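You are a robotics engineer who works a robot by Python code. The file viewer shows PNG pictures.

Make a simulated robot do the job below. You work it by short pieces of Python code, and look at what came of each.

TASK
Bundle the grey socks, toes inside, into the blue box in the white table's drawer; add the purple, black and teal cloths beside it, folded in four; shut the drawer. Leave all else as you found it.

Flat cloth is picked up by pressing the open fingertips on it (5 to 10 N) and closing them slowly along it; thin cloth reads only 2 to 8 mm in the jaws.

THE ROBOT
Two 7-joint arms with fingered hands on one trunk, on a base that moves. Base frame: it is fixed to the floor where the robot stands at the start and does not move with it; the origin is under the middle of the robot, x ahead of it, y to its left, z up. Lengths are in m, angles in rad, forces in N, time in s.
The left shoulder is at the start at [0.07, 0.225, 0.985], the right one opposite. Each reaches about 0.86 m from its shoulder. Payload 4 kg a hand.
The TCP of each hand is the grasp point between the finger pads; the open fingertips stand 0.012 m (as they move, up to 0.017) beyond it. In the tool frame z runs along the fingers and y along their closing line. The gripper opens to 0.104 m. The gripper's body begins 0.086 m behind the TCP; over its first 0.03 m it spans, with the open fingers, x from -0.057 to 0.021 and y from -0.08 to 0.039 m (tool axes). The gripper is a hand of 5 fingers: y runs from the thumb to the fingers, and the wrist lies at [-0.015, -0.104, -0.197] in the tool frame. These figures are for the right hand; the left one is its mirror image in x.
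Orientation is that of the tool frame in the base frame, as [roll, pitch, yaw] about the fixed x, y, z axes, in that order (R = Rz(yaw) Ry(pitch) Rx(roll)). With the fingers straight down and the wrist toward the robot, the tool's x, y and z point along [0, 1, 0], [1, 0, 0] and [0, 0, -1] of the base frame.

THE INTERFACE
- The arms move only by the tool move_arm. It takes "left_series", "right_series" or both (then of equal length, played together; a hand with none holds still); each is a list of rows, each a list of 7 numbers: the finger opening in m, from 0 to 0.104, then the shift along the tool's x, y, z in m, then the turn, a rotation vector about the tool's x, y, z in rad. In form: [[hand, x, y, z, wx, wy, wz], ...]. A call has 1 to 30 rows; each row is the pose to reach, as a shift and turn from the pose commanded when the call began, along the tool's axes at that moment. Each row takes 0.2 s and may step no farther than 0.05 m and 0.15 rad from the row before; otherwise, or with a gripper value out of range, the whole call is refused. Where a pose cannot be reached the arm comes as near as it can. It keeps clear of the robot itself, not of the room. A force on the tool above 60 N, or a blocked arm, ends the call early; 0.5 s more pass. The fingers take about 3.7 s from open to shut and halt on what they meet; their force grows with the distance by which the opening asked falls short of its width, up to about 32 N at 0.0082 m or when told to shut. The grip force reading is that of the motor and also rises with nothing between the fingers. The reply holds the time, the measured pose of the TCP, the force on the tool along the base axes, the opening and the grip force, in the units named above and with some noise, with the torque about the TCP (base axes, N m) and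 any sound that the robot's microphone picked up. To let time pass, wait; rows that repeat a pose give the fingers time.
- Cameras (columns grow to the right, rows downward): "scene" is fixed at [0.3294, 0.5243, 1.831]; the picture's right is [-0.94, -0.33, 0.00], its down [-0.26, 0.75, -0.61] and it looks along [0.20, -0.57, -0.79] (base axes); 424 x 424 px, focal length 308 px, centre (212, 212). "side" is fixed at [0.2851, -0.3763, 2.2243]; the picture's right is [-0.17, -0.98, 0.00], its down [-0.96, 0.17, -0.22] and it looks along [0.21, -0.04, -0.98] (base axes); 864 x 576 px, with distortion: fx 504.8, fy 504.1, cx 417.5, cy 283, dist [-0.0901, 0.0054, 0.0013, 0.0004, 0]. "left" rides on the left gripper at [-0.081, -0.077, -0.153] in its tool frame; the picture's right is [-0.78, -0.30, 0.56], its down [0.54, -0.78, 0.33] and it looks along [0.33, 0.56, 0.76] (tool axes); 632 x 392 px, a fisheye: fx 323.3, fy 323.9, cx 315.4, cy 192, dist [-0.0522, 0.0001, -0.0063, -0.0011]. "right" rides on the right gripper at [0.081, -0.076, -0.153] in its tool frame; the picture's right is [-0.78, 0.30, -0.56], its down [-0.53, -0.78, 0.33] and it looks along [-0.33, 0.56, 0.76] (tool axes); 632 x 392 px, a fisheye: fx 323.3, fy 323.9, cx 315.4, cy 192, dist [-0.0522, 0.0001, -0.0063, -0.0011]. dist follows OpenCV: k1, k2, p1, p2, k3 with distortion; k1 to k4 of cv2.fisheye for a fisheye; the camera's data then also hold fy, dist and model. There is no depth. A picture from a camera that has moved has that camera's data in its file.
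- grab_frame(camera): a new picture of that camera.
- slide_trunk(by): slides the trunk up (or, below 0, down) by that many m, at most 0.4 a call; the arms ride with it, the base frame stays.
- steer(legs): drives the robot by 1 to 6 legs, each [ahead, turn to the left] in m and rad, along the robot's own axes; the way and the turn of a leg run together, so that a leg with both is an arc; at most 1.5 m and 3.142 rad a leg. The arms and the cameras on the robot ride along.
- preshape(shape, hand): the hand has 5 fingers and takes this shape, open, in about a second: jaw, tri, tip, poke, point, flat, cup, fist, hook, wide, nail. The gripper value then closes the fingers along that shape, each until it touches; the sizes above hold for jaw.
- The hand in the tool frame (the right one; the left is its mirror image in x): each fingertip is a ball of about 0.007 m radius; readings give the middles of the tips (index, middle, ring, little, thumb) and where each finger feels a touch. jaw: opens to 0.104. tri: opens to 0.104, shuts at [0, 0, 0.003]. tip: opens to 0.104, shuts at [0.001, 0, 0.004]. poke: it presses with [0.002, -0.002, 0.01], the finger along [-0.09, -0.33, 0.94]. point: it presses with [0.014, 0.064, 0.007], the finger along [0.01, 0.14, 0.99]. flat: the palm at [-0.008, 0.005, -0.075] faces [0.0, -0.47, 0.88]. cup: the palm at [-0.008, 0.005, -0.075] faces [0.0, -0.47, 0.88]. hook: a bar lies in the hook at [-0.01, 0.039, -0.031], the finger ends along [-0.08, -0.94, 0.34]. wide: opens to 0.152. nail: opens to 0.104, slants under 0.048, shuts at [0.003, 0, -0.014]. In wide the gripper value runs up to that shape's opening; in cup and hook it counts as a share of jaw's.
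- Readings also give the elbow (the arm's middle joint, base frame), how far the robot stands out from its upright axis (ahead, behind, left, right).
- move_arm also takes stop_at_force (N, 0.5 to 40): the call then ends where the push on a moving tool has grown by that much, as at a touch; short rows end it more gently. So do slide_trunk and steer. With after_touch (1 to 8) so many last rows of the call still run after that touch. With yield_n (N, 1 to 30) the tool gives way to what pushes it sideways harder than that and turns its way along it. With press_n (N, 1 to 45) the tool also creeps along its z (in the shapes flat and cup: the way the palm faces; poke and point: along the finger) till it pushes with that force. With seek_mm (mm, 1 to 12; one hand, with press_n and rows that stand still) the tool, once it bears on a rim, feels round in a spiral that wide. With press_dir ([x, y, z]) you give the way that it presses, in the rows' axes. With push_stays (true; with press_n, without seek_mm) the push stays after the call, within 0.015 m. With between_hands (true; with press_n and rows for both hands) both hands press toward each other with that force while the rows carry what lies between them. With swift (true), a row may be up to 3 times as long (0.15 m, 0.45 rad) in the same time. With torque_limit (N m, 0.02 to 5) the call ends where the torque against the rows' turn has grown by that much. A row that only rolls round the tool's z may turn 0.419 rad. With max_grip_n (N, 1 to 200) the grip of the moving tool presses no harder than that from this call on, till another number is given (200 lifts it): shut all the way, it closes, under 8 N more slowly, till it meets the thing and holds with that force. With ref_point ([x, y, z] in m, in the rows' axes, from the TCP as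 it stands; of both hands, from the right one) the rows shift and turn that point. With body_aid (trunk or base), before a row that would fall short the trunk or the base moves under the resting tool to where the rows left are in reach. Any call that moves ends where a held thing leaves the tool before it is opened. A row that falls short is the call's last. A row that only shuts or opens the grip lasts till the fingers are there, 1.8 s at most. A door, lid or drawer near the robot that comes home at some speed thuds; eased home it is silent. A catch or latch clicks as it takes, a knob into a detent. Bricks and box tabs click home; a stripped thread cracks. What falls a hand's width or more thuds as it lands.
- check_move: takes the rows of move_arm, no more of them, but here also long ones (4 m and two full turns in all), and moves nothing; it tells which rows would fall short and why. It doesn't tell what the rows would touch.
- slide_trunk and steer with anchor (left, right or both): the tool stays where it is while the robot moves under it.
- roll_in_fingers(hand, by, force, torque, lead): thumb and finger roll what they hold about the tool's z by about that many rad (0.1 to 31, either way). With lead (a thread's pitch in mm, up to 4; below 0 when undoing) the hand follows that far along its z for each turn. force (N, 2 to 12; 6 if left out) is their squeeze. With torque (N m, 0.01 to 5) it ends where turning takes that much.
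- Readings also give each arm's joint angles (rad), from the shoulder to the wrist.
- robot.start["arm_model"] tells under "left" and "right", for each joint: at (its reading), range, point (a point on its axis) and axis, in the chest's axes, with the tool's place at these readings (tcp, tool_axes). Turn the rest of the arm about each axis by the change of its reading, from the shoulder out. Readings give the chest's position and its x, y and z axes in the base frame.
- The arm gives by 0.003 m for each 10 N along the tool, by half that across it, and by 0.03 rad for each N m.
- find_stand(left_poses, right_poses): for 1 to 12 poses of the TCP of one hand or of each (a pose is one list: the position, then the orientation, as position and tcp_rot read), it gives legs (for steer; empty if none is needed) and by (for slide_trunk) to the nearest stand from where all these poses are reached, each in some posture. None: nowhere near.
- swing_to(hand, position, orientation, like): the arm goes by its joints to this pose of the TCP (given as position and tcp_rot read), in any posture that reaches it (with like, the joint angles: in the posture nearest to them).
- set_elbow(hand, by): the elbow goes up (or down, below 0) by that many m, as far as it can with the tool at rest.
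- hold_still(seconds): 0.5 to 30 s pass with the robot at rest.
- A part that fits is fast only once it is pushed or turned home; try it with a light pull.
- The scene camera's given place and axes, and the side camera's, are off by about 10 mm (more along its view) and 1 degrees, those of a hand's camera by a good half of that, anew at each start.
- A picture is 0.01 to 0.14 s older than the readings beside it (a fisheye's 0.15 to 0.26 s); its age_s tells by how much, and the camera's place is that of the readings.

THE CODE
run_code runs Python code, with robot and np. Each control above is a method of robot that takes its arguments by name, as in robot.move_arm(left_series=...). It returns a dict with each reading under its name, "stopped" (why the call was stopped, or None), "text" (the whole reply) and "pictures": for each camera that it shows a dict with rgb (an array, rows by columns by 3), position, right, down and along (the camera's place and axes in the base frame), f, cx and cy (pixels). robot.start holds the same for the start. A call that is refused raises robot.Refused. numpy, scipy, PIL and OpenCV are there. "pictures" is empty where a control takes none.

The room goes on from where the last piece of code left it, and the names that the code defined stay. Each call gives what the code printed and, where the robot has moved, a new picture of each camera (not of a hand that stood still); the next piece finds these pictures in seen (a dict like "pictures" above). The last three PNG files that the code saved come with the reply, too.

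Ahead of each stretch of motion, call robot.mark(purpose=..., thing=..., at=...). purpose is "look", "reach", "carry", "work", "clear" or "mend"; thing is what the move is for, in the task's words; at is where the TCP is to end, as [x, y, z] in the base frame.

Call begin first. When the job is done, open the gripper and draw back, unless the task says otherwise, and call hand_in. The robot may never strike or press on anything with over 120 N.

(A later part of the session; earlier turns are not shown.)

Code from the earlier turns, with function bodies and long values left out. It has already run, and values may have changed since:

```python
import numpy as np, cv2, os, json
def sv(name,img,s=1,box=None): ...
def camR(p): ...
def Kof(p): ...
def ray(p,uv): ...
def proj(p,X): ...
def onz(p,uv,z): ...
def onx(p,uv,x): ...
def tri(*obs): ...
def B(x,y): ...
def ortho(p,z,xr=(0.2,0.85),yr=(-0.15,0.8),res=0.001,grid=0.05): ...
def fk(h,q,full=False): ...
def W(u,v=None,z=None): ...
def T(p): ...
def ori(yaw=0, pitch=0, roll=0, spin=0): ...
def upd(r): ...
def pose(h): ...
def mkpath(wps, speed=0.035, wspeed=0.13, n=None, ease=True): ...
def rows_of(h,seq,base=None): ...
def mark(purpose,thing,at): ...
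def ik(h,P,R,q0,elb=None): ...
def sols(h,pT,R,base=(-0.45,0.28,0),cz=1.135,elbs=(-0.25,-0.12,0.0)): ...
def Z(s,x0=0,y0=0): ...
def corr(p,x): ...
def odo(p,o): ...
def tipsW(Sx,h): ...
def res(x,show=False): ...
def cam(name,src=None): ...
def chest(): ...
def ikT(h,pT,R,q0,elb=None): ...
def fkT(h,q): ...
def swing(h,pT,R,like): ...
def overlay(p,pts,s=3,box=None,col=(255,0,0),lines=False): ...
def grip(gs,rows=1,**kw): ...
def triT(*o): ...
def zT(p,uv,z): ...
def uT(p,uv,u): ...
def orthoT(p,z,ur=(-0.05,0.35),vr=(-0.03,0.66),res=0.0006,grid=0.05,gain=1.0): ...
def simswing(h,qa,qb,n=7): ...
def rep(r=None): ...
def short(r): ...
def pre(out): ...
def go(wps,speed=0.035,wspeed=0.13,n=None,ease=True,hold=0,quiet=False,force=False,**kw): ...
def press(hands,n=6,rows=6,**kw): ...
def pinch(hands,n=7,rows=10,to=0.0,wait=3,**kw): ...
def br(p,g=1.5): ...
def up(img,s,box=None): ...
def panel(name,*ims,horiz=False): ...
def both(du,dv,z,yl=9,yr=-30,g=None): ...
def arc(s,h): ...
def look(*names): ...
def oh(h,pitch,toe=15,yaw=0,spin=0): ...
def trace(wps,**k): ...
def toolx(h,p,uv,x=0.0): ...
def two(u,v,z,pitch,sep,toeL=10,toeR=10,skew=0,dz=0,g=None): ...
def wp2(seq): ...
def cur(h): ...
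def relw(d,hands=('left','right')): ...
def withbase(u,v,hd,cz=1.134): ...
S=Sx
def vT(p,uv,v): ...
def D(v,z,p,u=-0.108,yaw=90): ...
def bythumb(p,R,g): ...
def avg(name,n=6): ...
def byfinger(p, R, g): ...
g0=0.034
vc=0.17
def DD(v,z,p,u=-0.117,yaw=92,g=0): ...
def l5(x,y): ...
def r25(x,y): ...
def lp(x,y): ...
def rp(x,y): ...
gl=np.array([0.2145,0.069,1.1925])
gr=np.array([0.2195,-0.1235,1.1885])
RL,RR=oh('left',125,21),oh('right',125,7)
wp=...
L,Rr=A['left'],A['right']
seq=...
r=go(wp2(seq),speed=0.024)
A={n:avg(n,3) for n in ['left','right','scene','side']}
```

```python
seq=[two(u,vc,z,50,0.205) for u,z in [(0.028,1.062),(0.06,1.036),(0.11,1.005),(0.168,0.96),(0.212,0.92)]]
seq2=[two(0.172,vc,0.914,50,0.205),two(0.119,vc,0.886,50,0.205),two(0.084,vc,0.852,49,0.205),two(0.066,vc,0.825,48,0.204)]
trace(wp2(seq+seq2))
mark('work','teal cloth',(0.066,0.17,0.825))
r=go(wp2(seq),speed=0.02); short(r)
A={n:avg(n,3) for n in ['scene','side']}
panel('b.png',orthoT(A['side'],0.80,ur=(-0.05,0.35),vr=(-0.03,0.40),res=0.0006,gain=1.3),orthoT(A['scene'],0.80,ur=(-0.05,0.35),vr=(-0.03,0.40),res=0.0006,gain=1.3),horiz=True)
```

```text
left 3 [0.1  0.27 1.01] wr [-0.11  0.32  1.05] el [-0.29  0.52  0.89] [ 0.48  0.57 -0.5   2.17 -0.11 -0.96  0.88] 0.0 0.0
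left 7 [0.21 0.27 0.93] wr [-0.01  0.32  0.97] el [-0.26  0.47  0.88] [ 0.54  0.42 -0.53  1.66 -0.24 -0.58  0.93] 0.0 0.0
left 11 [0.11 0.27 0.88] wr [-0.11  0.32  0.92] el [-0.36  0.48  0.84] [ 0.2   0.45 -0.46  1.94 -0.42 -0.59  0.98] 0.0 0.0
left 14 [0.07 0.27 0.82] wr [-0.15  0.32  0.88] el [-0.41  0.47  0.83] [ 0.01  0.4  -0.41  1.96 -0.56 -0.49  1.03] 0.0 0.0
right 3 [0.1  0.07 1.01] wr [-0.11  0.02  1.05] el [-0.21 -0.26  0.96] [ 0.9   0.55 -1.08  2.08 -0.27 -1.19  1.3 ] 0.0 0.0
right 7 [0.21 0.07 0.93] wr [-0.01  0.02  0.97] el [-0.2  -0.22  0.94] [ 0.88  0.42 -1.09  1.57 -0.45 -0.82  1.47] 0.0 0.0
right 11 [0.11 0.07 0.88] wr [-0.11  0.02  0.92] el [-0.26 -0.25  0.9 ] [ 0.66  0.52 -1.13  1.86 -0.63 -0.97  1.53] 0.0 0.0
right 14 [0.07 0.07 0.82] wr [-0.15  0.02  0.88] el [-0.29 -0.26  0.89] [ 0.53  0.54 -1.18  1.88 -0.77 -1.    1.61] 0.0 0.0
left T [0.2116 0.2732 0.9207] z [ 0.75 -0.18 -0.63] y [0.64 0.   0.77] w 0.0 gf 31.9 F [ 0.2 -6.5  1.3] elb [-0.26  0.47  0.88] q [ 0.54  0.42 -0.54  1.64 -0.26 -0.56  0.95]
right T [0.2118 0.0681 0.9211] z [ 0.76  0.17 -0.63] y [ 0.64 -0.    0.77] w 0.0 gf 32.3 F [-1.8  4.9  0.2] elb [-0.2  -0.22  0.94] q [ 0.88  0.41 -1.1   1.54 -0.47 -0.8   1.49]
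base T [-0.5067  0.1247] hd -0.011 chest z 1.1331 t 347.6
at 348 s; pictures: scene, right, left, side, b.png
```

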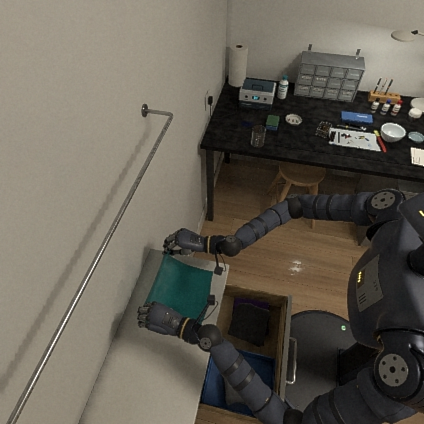

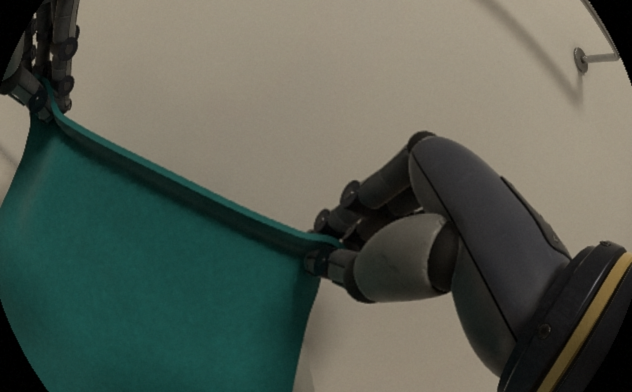

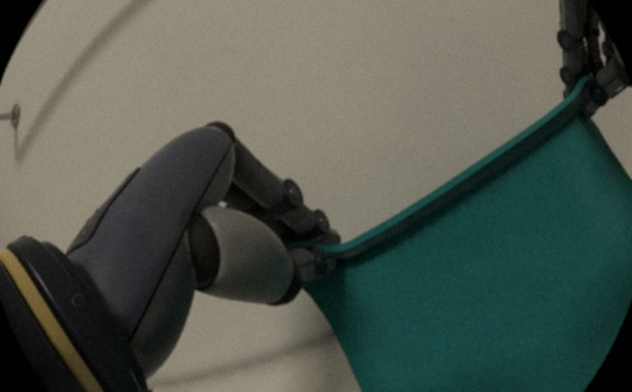

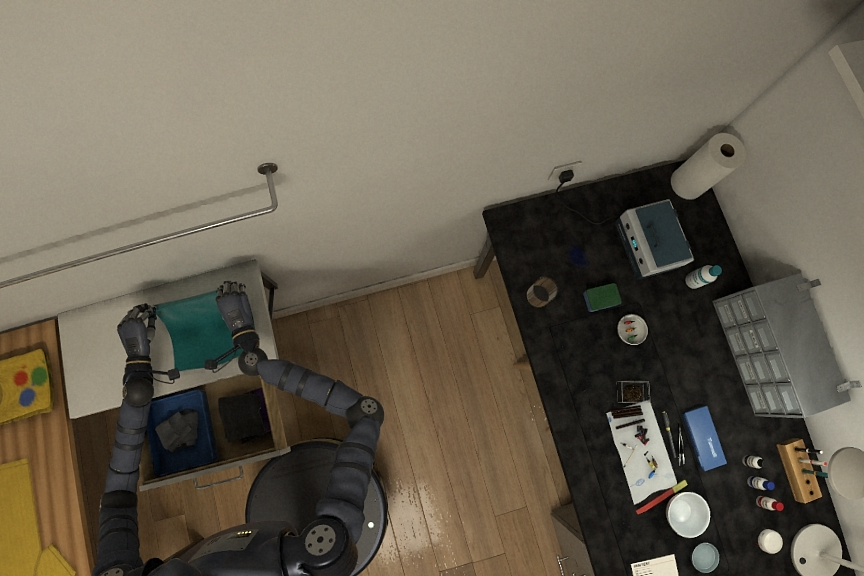

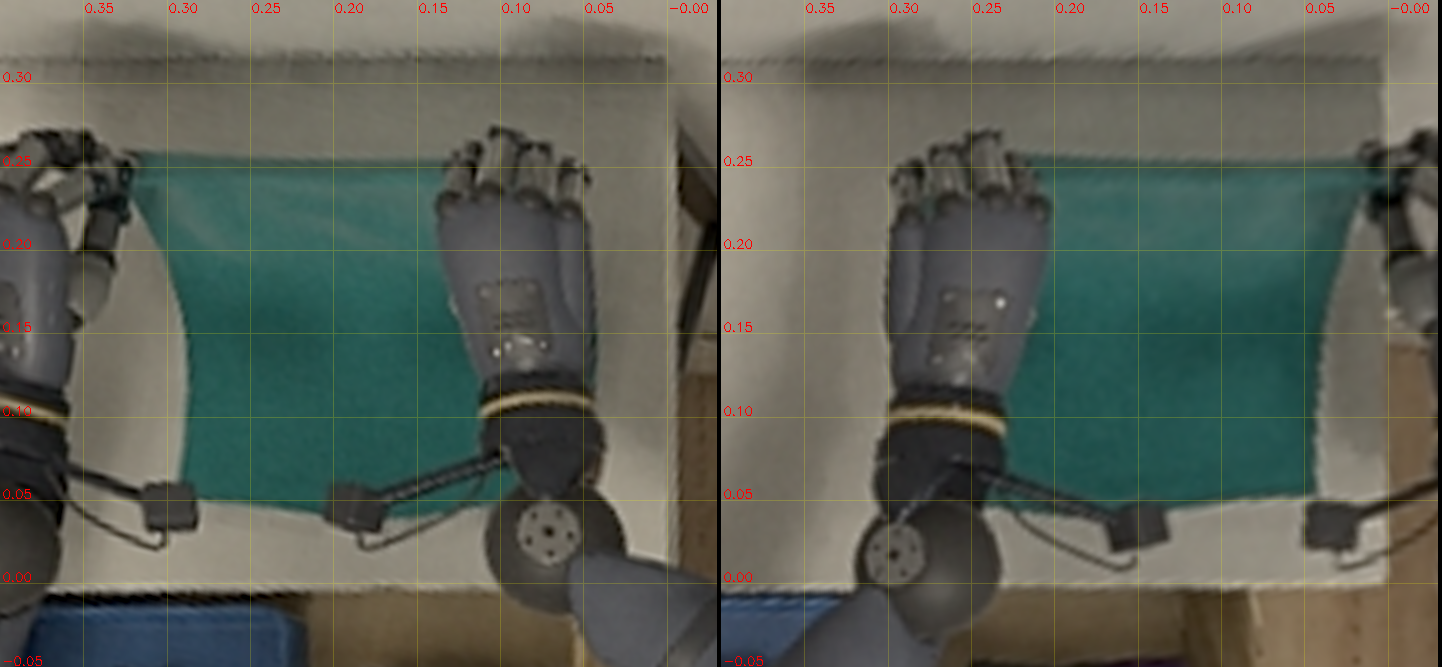

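```python
seq2=[two(0.172,vc,0.914,50,0.203),two(0.119,vc,0.886,50,0.202),two(0.084,vc,0.852,49,0.202),two(0.067,vc,0.824,48,0.202)]
r=go(wp2(seq2),speed=0.018); short(r)
A={n:avg(n,3) for n in ['left','right','scene','side']}
panel('a.png',up(br(A['left'],1.6),1.5),up(br(A['right'],1.6),1.5),horiz=False)
panel('b.png',orthoT(A['side'],0.80,ur=(-0.05,0.35),vr=(-0.03,0.40),res=0.0006,gain=1.3),orthoT(A['scene'],0.80,ur=(-0.05,0.35),vr=(-0.03,0.40),res=0.0006,gain=1.3),horiz=True)
```

```text
left T [0.0669 0.2721 0.8237] z [ 0.73 -0.17 -0.66] y [0.67 0.   0.74] w 0.0 gf 32.0 F [ 2.6 -5.9  1.2] elb [-0.41  0.47  0.83] q [ 0.01  0.4  -0.41  1.96 -0.58 -0.5   1.04]
right T [0.0671 0.0683 0.8244] z [ 0.73  0.17 -0.66] y [0.67 0.   0.74] w 0.0 gf 32.0 F [-0.1  3.3  0.7] elb [-0.29 -0.26  0.89] q [ 0.54  0.54 -1.19  1.87 -0.77 -1.    1.61]
base T [-0.5067  0.1247] hd -0.011 chest z 1.1331 t 350.7
at 351 s; pictures: scene, right, left, side, a.png, b.png
```

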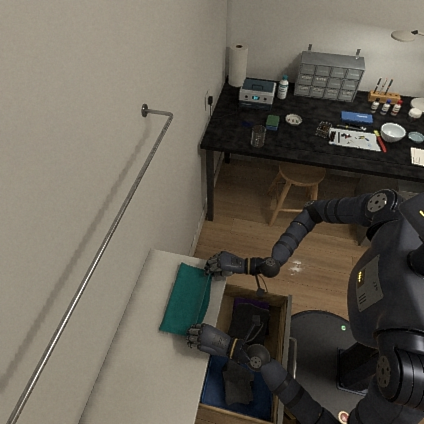

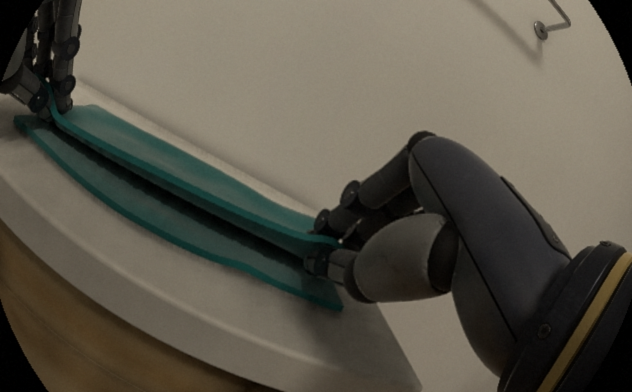

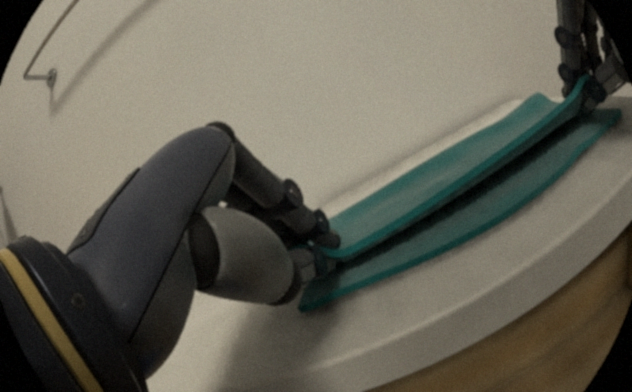

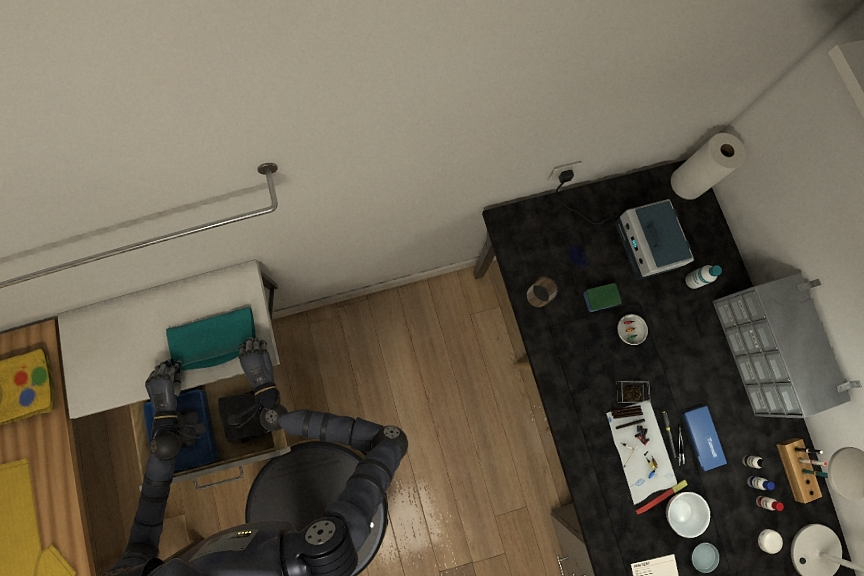

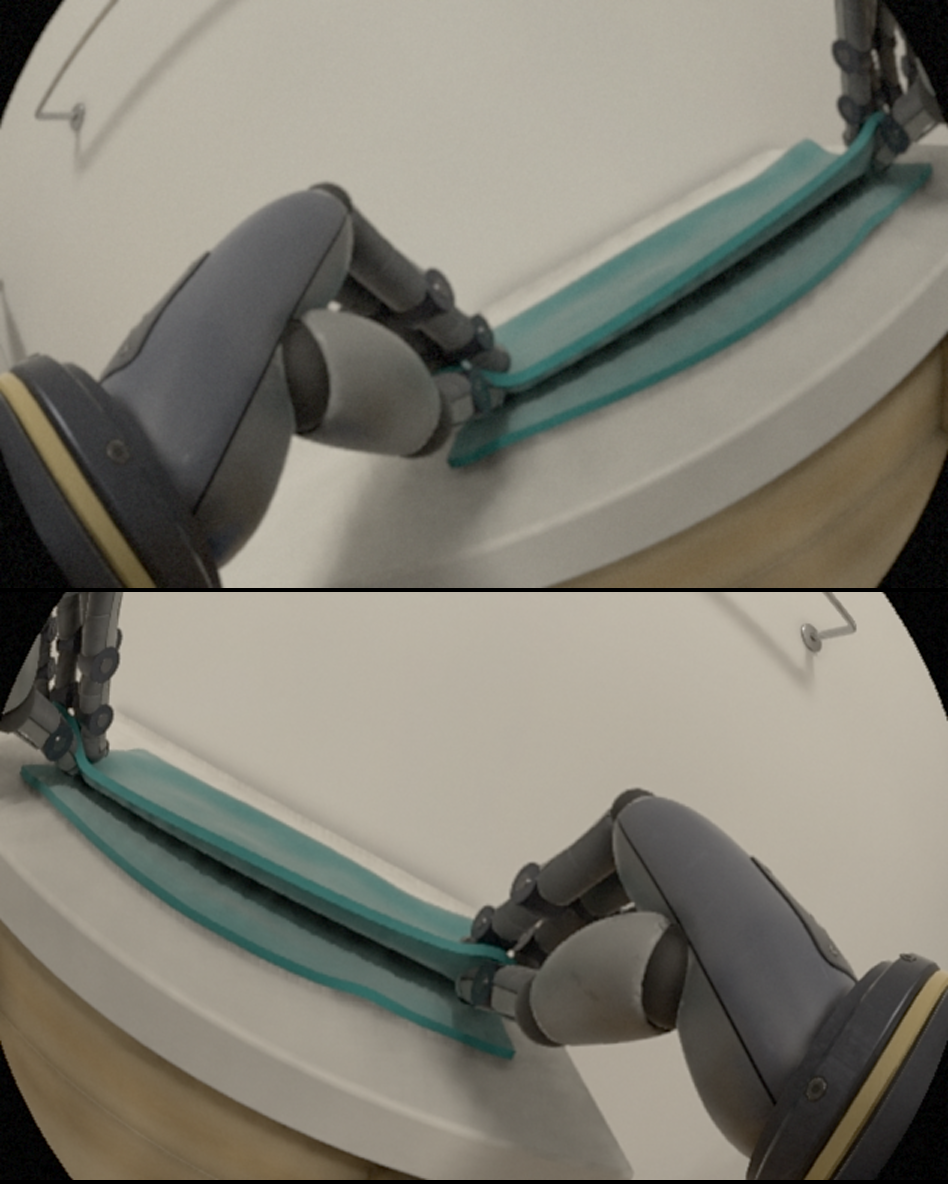

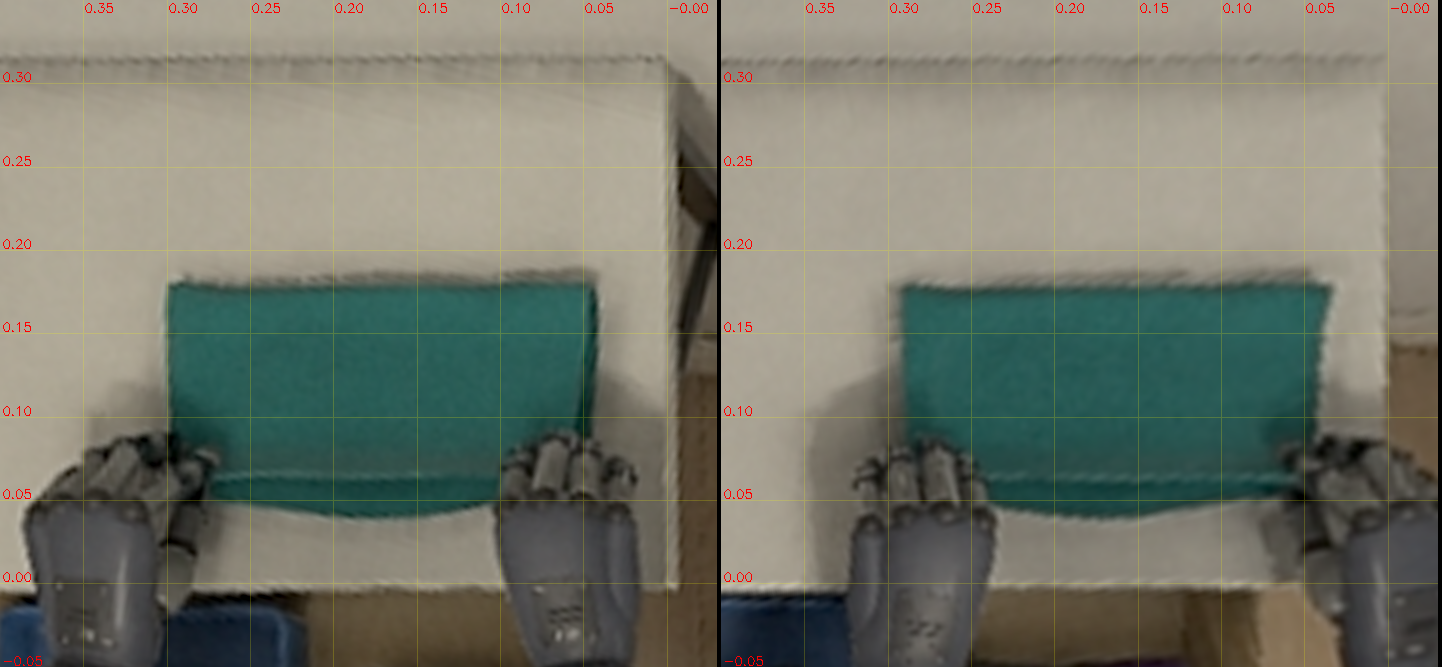

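```python
mark('clear','teal cloth',(0.05,0.01,0.87))
seq=[two(0.067,vc,0.828,48,0.202,g=0.012),two(0.068,vc,0.832,48,0.205,g=0.024)]
r=go(wp2(seq),n=5,quiet=True,ease=False)
seq=[two(0.066,vc,0.833,48,0.25,g=0.026),two(0.060,vc,0.84,45,0.30,g=0.03),two(0.05,vc,0.87,36,0.328,g=0.036)]
r=go(wp2(seq),speed=0.018); short(r)
A={n:avg(n,3) for n in ['left','right','scene','side']}
panel('a.png',up(br(A['left'],1.6),1.5),up(br(A['right'],1.6),1.5),horiz=False)
panel('b.png',orthoT(A['side'],0.805,ur=(-0.05,0.35),vr=(-0.03,0.40),res=0.0006,gain=1.3),orthoT(A['scene'],0.805,ur=(-0.05,0.35),vr=(-0.03,0.40),res=0.0006,gain=1.3),horiz=True)
```

```text
left T [0.0497 0.3341 0.8693] z [ 0.58 -0.18 -0.8 ] y [0.81 0.   0.59] w 0.034 gf 0.0 F [-1.1 -1.7  1.1] elb [-0.38  0.58  0.9 ] q [ 0.15  0.79 -0.44  2.16 -0.04 -0.8   1.01]
right T [0.0499 0.0064 0.8701] z [ 0.58  0.17 -0.79] y [0.81 0.   0.59] w 0.0333 gf 0.1 F [-0.8 -0.5 -1.7] elb [-0.29 -0.32  0.94] q [ 0.65  0.77 -1.11  2.13 -0.26 -1.08  1.42]
base T [-0.5067  0.1247] hd -0.011 chest z 1.1326 t 354.0
at 354 s; pictures: scene, right, left, side, a.png, b.png
```

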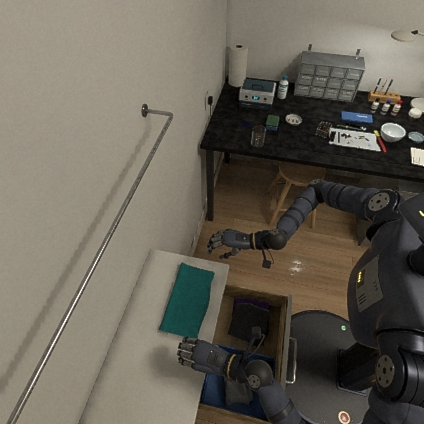

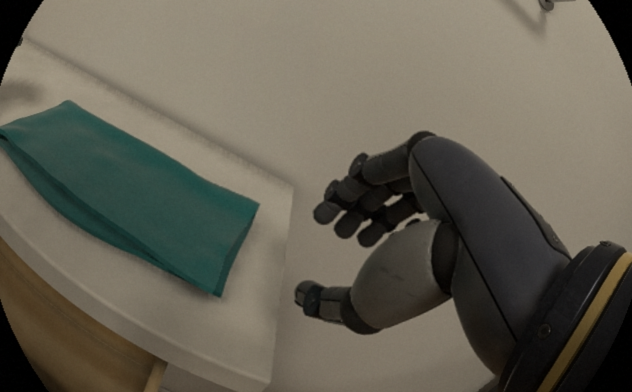

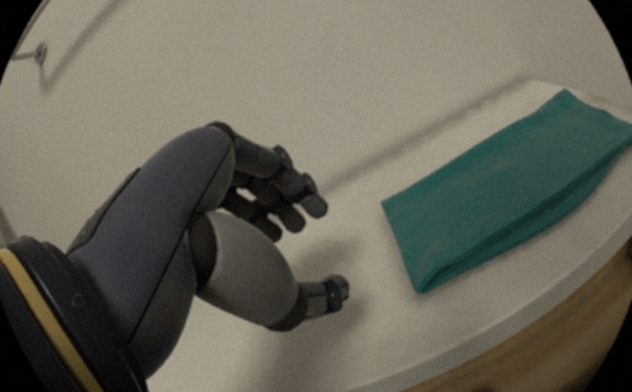

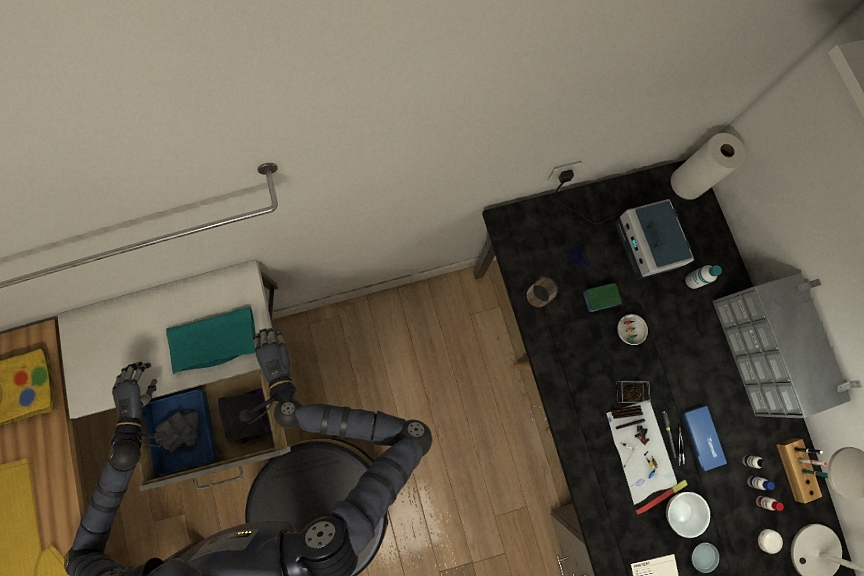

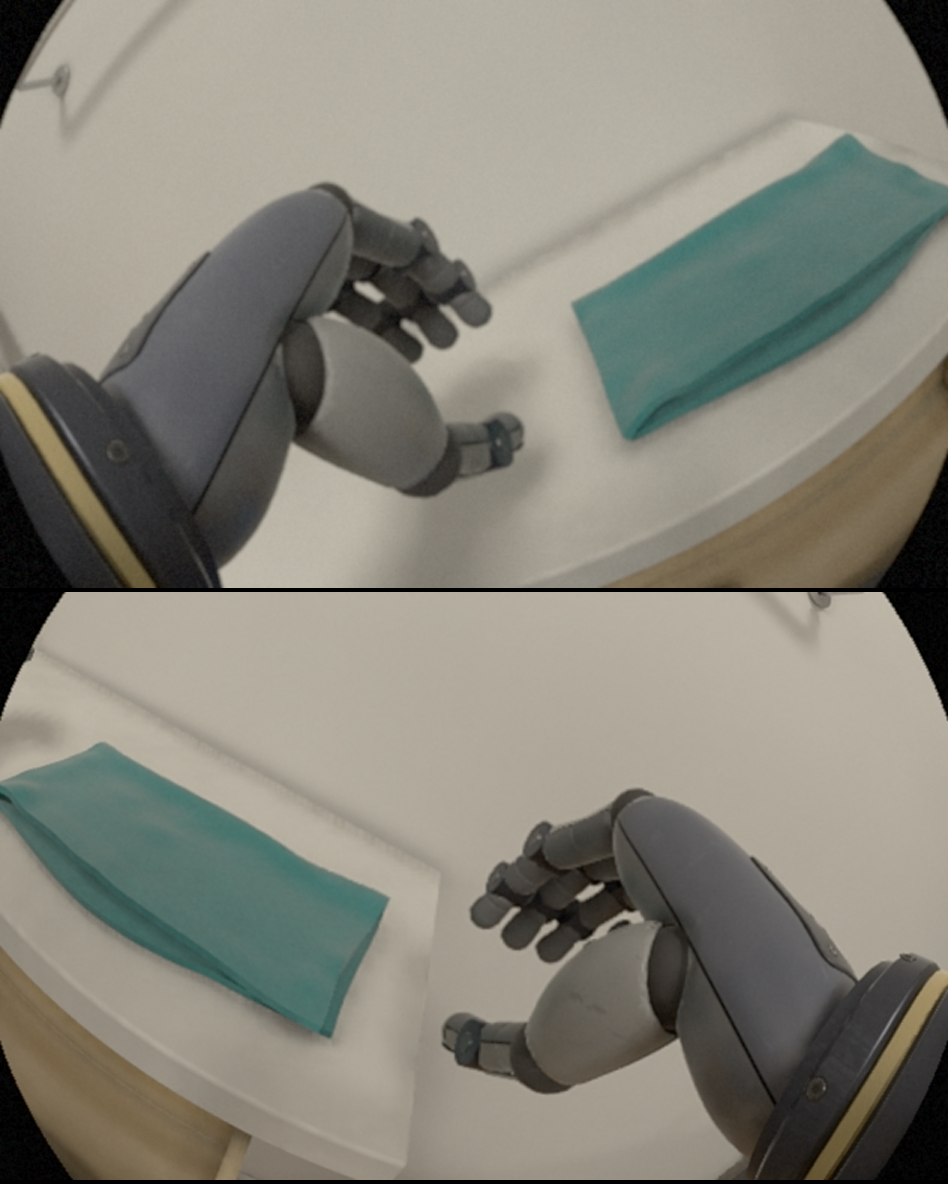

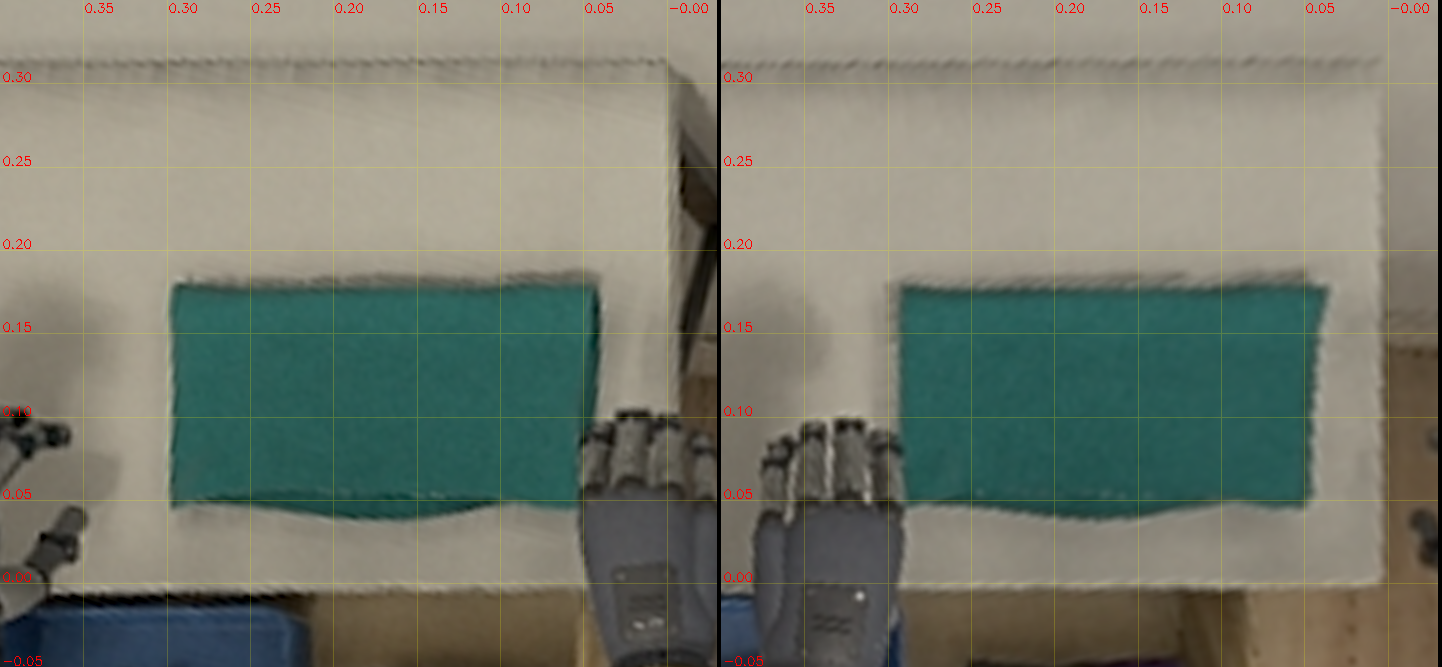

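```python
L,Rr=A['left'],A['right']
print(zT(L,[(630/1.5,437/1.5)],0.803),zT(Rr,[(330/1.5,(1036-592)/1.5)],0.803))
print(triT((L,(572/1.5,303/1.5)),(Rr,(102/1.5,(743-592)/1.5))),triT((L,(848/1.5,135/1.5)),(Rr,(388/1.5,(898-592)/1.5))))
gm=0.05
wpM={'right':[((0.062,0.05,0.88),oh('right',20,6,yaw=25),0.044),((0.088,0.117,0.87),ori(yaw=62,pitch=6),gm),((0.109,0.1695,0.833),ori(yaw=90,pitch=1),gm)],
     'left':[((0.035,0.37,0.89),oh('left',24,6,yaw=-18),0.034),((0.015,0.405,0.91),ori(yaw=-38,pitch=12),0.034),((0.0,0.43,0.92),ori(yaw=-55,pitch=5),0.034)]}
trace(wpM)
```

```text
[[0.049  0.2946 0.803 ]] [[0.0508 0.0458 0.803 ]]
(array([0.1699, 0.2946, 0.8126]), [0.0007, 0.0007]) (array([0.1677, 0.044 , 0.8205]), [0.0004, 0.0004])
right 3 [0.06 0.04 0.88] wr [-0.08 -0.05  1.02] el [-0.24 -0.32  1.  ] [ 0.98  0.78 -1.22  2.01  0.43 -0.87  1.  ] 0.0 0.0
right 7 [0.08 0.09 0.88] wr [-0.   -0.03  1.05] el [-0.18 -0.28  1.05] [ 1.24  0.63 -1.38  1.69  1.14 -0.76  0.25] 0.0 0.0
right 11 [0.1  0.14 0.86] wr [0.08 0.03 1.05] el [-0.14 -0.19  1.04] [ 1.27  0.33 -1.32  1.23  1.61 -0.99 -0.58] 0.0 0.0
right 14 [0.11 0.17 0.83] wr [0.12 0.06 1.03] el [-0.13 -0.12  1.04] [ 1.27  0.11 -1.29  0.86  1.73 -1.15 -1.  ] 0.0 0.0
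left 3 [0.04 0.37 0.89] wr [-0.12  0.45  1.02] el [-0.36  0.65  1.  ] [ 0.37  1.15 -0.56  2.12  0.59 -0.65  0.75] 0.0 0.0
left 7 [0.02 0.39 0.9 ] wr [-0.1   0.49  1.06] el [-0.36  0.66  1.05] [ 0.58  1.28 -0.67  2.04  1.22 -0.69  0.16] 0.0 0.0
left 11 [0.01 0.42 0.92] wr [-0.07  0.52  1.09] el [-0.35  0.66  1.06] [ 0.68  1.26 -0.64  1.91  1.61 -0.94 -0.35] 0.0 0.0
left 14 [-0.    0.43  0.92] wr [-0.06  0.54  1.11] el [-0.34  0.66  1.05] [ 0.74  1.23 -0.63  1.82  1.72 -1.12 -0.55] 0.0 0.0
at 354 s; pictures: none, as the robot has not moved
```

```python
mark('reach','teal cloth',(0.109,0.1695,0.819))
r=go(wpM,speed=0.035,quiet=True)
r=go({'right':[((0.109,0.1695,0.811),ori(yaw=90,pitch=1),gm)]},n=4,stop_at_force=6); short(r)
print([np.round(T(t),4) for t in tipsW(S,'right')])
if r['stopped']:
    r=pinch(['right'],7,10,wait=4,max_grip_n=16); short(r)
A={n:avg(n,3) for n in ['left','right','scene','side']}
panel('a.png',up(br(A['left'],1.6),4,(240,0,440,180)),up(br(A['right'],1.6),1.5),horiz=False)
```

```text
STOPPED: stopped in row 4 (right hand): the force on the tool changed by as much as was asked; the commanded pose now lies on the row's line, as far along as the tool got
left T [0.0002 0.43   0.9207] z [ 0.05 -0.07 -1.  ] y [ 0.57 -0.82  0.08] w 0.0333 gf 0.1 F [ 0.2 -0.9  0.9] elb [-0.34  0.66  1.06] q [ 0.78  1.25 -0.7   1.82  1.74 -1.1  -0.55]
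right T [0.1096 0.1703 0.8178] z [ 0.    0.02 -1.  ] y [-0.    1.    0.02] w 0.0496 gf 0.0 F [-1.6 -1.6  2.2] elb [-0.12 -0.12  1.04] q [ 1.29  0.11 -1.4   0.83  1.83 -1.09 -1.04]
base T [-0.5067  0.1247] hd -0.011 chest z 1.133 t 359.2
  | stopped in row 4 (right hand): the force on the tool changed by as much as was asked; the commanded pose now lies on the row's line, as far along as the tool got
[array([0.1039, 0.2019, 0.8141]), array([0.1195, 0.2024, 0.8143]), array([0.1374, 0.2026, 0.8178]), array([0.1517, 0.2044, 0.8305]), array([0.1097, 0.1372, 0.8154])]
left T [-0.0002  0.4299  0.921 ] z [ 0.05 -0.07 -1.  ] y [ 0.57 -0.82  0.08] w 0.0333 gf 0.2 F [-0.2 -1.   0.8] elb [-0.34  0.66  1.06] q [ 0.78  1.25 -0.7   1.82  1.74 -1.1  -0.55]
right T [0.1094 0.1712 0.8157] z [ 0.    0.03 -1.  ] y [-0.    1.    0.03] w 0.0159 gf 15.5 F [-0.9 -0.1  7.3] elb [-0.13 -0.12  1.04] q [ 1.28  0.11 -1.39  0.82  1.83 -1.09 -1.05]
base T [-0.5067  0.1247] hd -0.011 chest z 1.1331 t 363.5
at 364 s; pictures: scene, right, left, side, a.png
```

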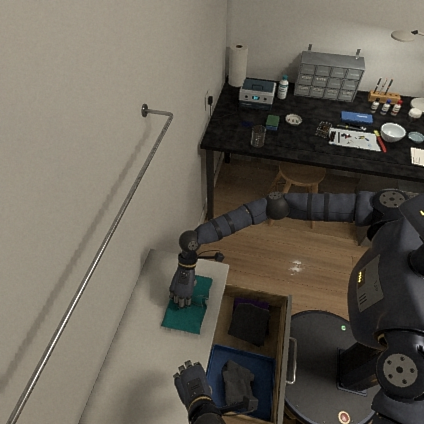

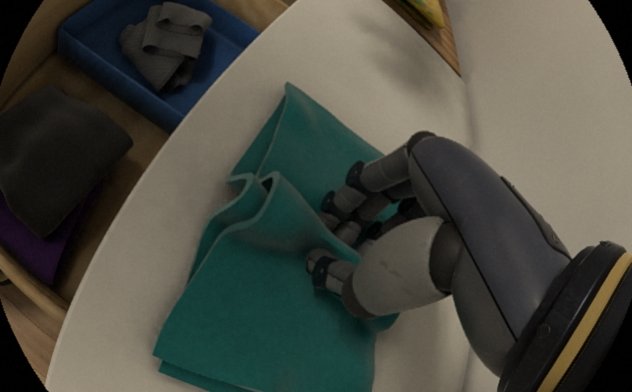

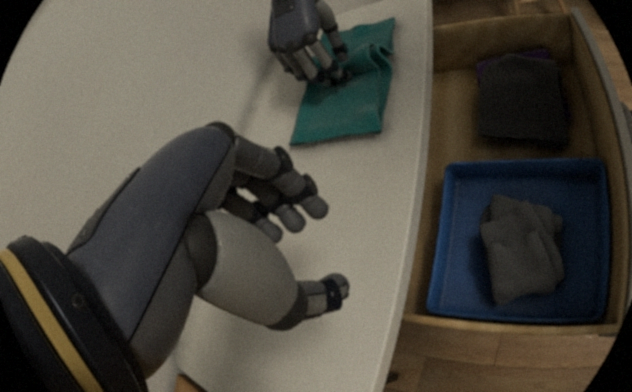

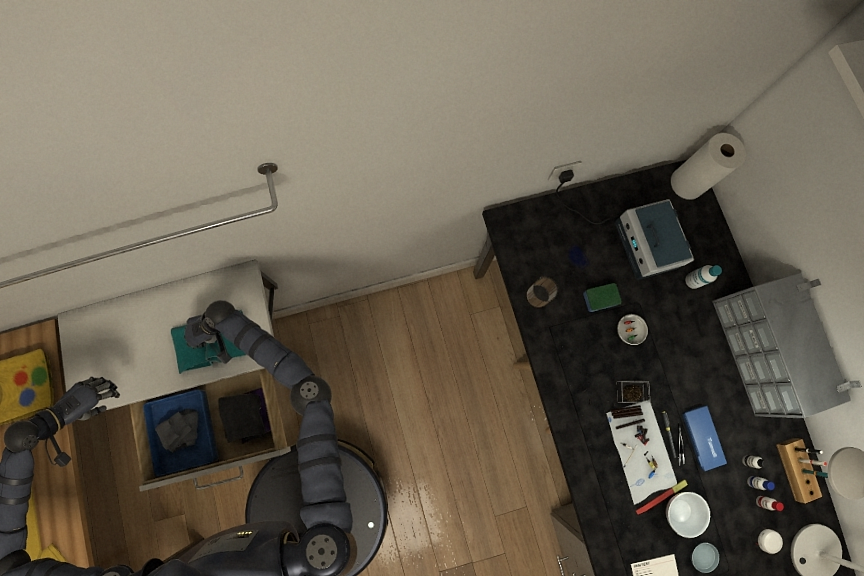

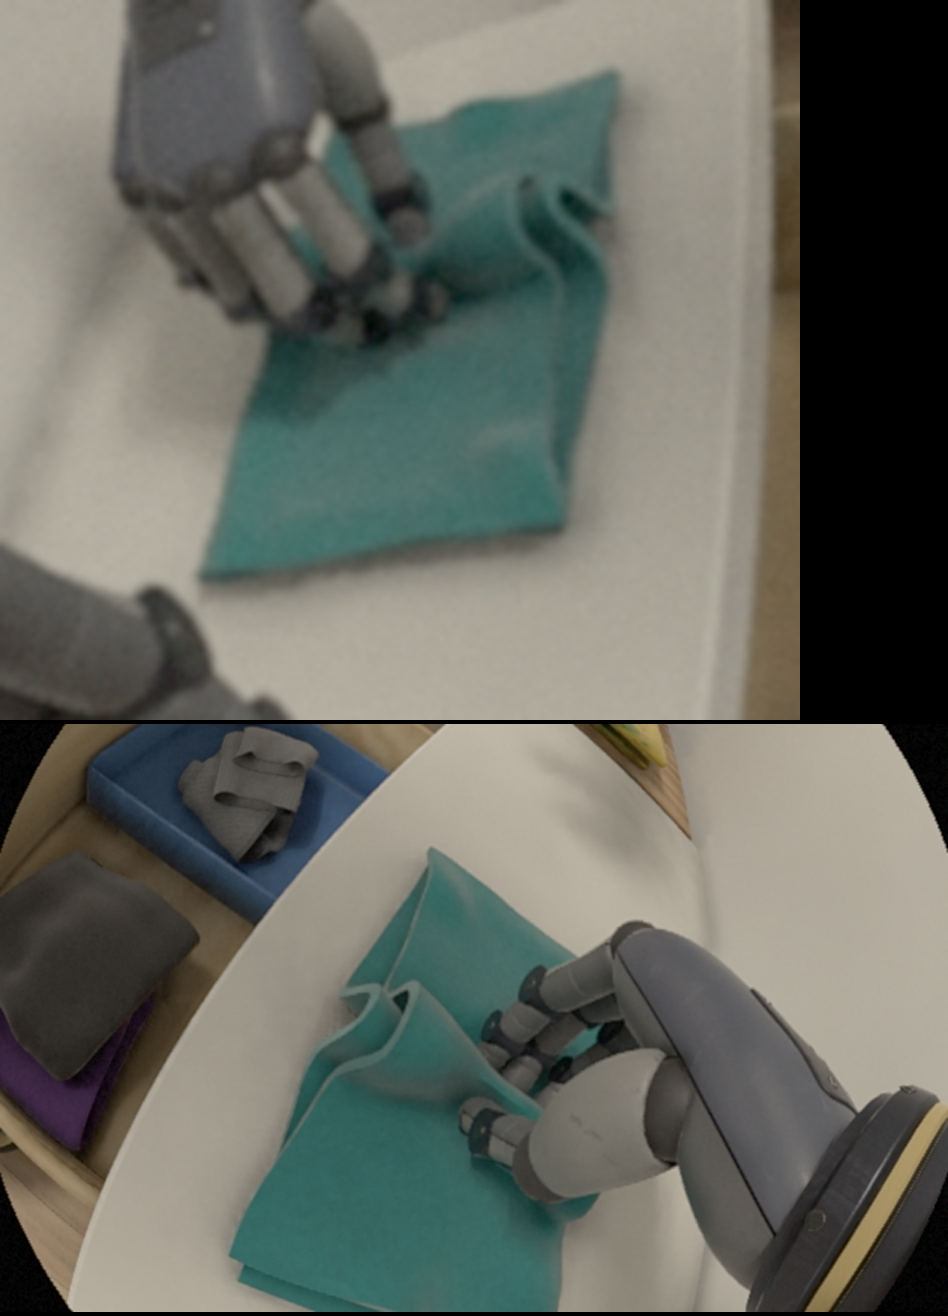

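```python
mark('carry','teal cloth',(-0.115,0.135,0.745))
r=go({'right':[((0.109,0.171,0.825),ori(yaw=90,pitch=1),0),((0.108,0.171,0.85),ori(yaw=90,pitch=2),0)]},speed=0.012); short(r)
if S['right_gripper_width']>0.002:
    wp={'right':[((0.10,0.173,0.90),ori(yaw=90,pitch=3),0),((0.07,0.183,0.948),ori(yaw=90,pitch=5),0),((-0.01,0.21,0.96),ori(yaw=90,pitch=10),0),((-0.095,0.245,0.925),ori(yaw=90,pitch=18),0),((-0.115,0.275,0.875),ori(yaw=90,pitch=25),0)]}
    r=go(wp,speed=0.03); short(r)
A={n:avg(n,4) for n in ['left','right','scene','side']}
panel('a.png',up(br(A['left'],1.8),3.6,(410,0,632,222)),up(br(A['scene'],1.5),8,(200,285,290,385)),horiz=True)
panel('b.png',up(br(A['right'],1.8),2.5,(100,60,500,392)),horiz=False)
```

```text
left T [0.0005 0.4298 0.9208] z [ 0.05 -0.07 -1.  ] y [ 0.57 -0.82  0.08] w 0.0333 gf 0.0 F [-0.4 -0.3  0.8] elb [-0.34  0.66  1.06] q [ 0.78  1.25 -0.7   1.82  1.74 -1.1  -0.55]
right T [0.108  0.1692 0.8452] z [ 0.    0.02 -1.  ] y [-0.    1.    0.02] w 0.0152 gf 15.7 F [-0.7  0.3 -0.4] elb [-0.12 -0.13  1.06] q [ 1.32  0.14 -1.38  0.89  1.82 -1.12 -0.99]
base T [-0.5067  0.1247] hd -0.011 chest z 1.1331 t 365.1
left T [0.0005 0.43   0.9207] z [ 0.05 -0.07 -1.  ] y [ 0.57 -0.82  0.08] w 0.0333 gf 0.0 F [ 0.2  0.5 -0.7] elb [-0.34  0.66  1.06] q [ 0.78  1.25 -0.7   1.82  1.74 -1.1  -0.55]
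right T [-0.1146  0.2762  0.8758] z [-0.01  0.42 -0.91] y [0.   0.91 0.42] w 0.0152 gf 15.6 F [-2.4 -1.7  0.8] elb [-0.16 -0.21  1.  ] q [ 1.15  0.38 -1.48  1.86  1.4  -0.54 -0.25]
base T [-0.5067  0.1247] hd -0.011 chest z 1.1326 t 368.5
at 369 s; pictures: scene, right, side, a.png, b.png
```

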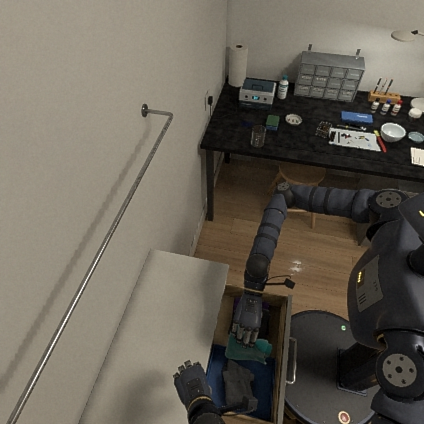

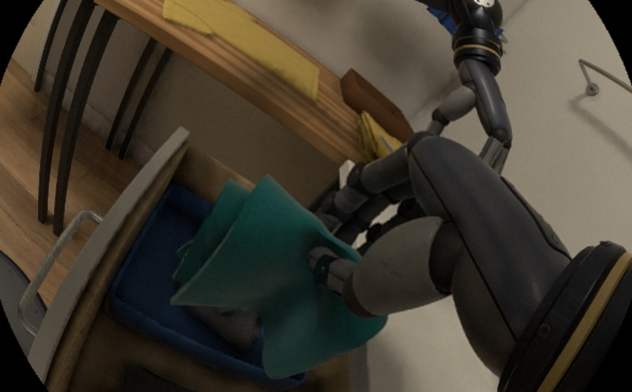

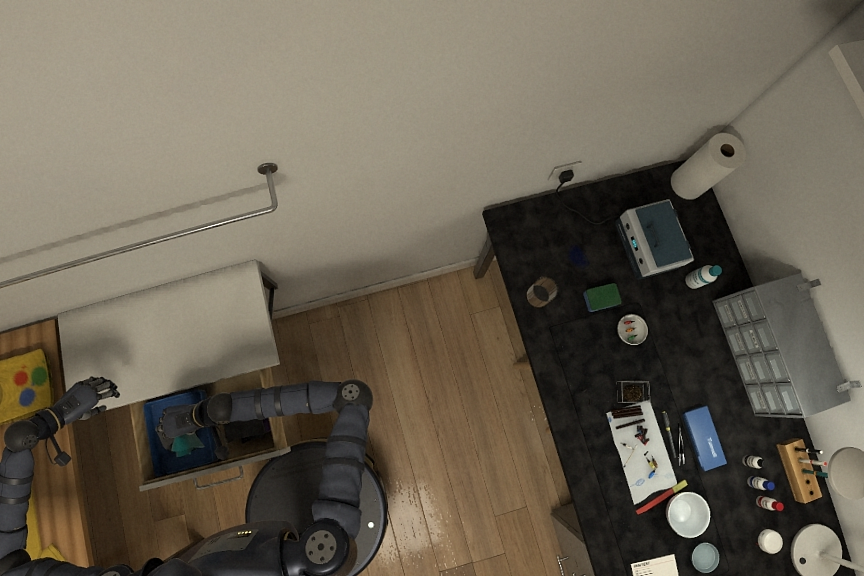

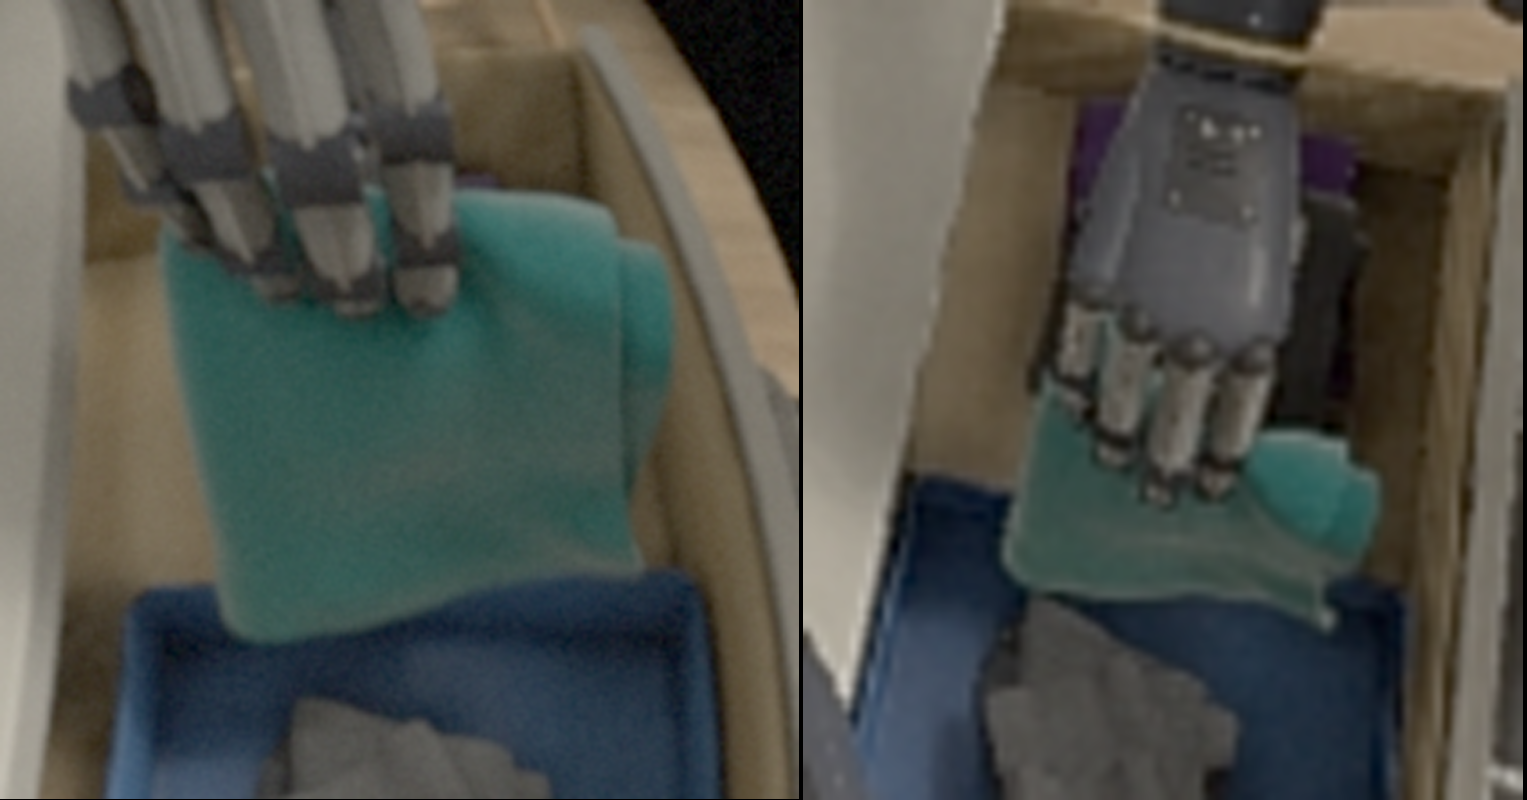

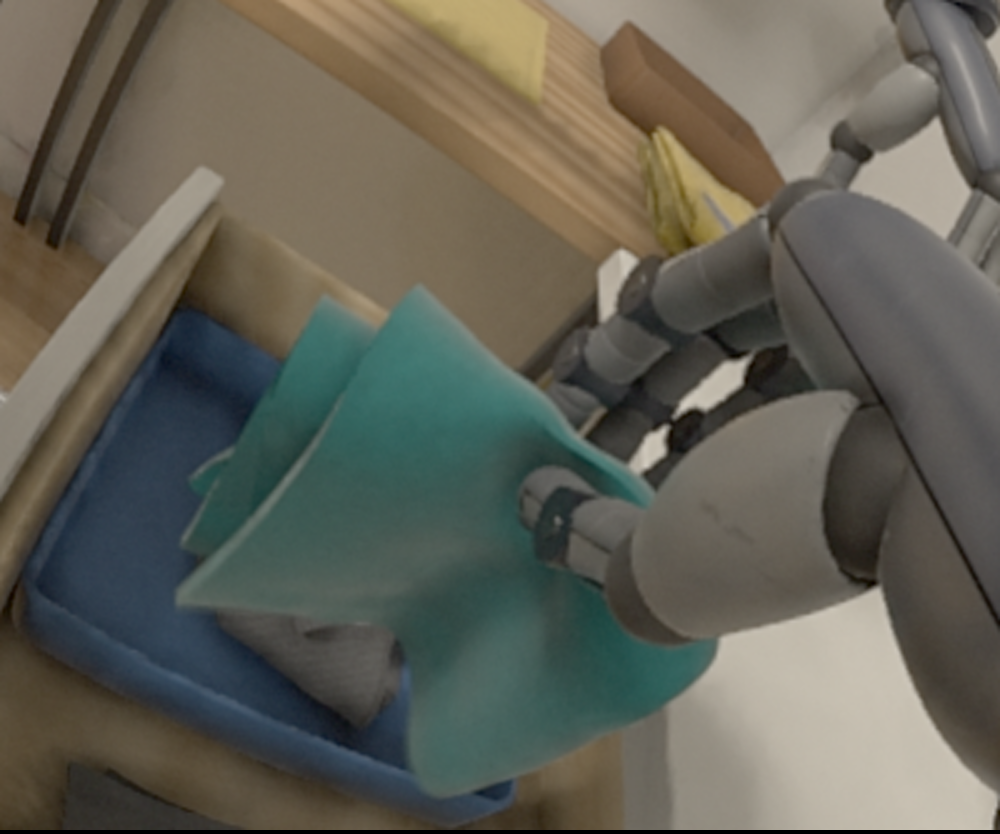

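```python
L,Rr,Sc=A['left'],A['right'],A['scene']
px=[(100+x/2.5,60+y/2.5) for x,y in [(192,478),(182,545),(178,600),(435,790)]]
for z in (0.76,0.775,0.79): print(z,zT(Rr,px,z).round(3).tolist())
print('top near',triT((L,(410+643/3.6,570/3.6)),(Rr,px[0])))
print('top far',triT((L,(410+240/3.6,635/3.6)),(Sc,(200+(1012-804)/8,285+575/8))))
panel('a.png',up(br(A['side'],1.6),10,(150,395,240,475)),horiz=True)
```

```text
0.76 [[-0.18, 0.318, 0.76], [-0.174, 0.291, 0.76], [-0.169, 0.272, 0.76], [-0.07, 0.245, 0.76]]
0.775 [[-0.182, 0.306, 0.775], [-0.176, 0.281, 0.775], [-0.171, 0.263, 0.775], [-0.079, 0.238, 0.775]]
0.79 [[-0.183, 0.294, 0.79], [-0.178, 0.271, 0.79], [-0.173, 0.254, 0.79], [-0.088, 0.231, 0.79]]
top near (array([-0.1823,  0.3036,  0.7785]), [0.0005, 0.0005])
top far (array([-0.0565,  0.3137,  0.7644]), [0.0001, 0.0001])
at 369 s; pictures: a.png
```

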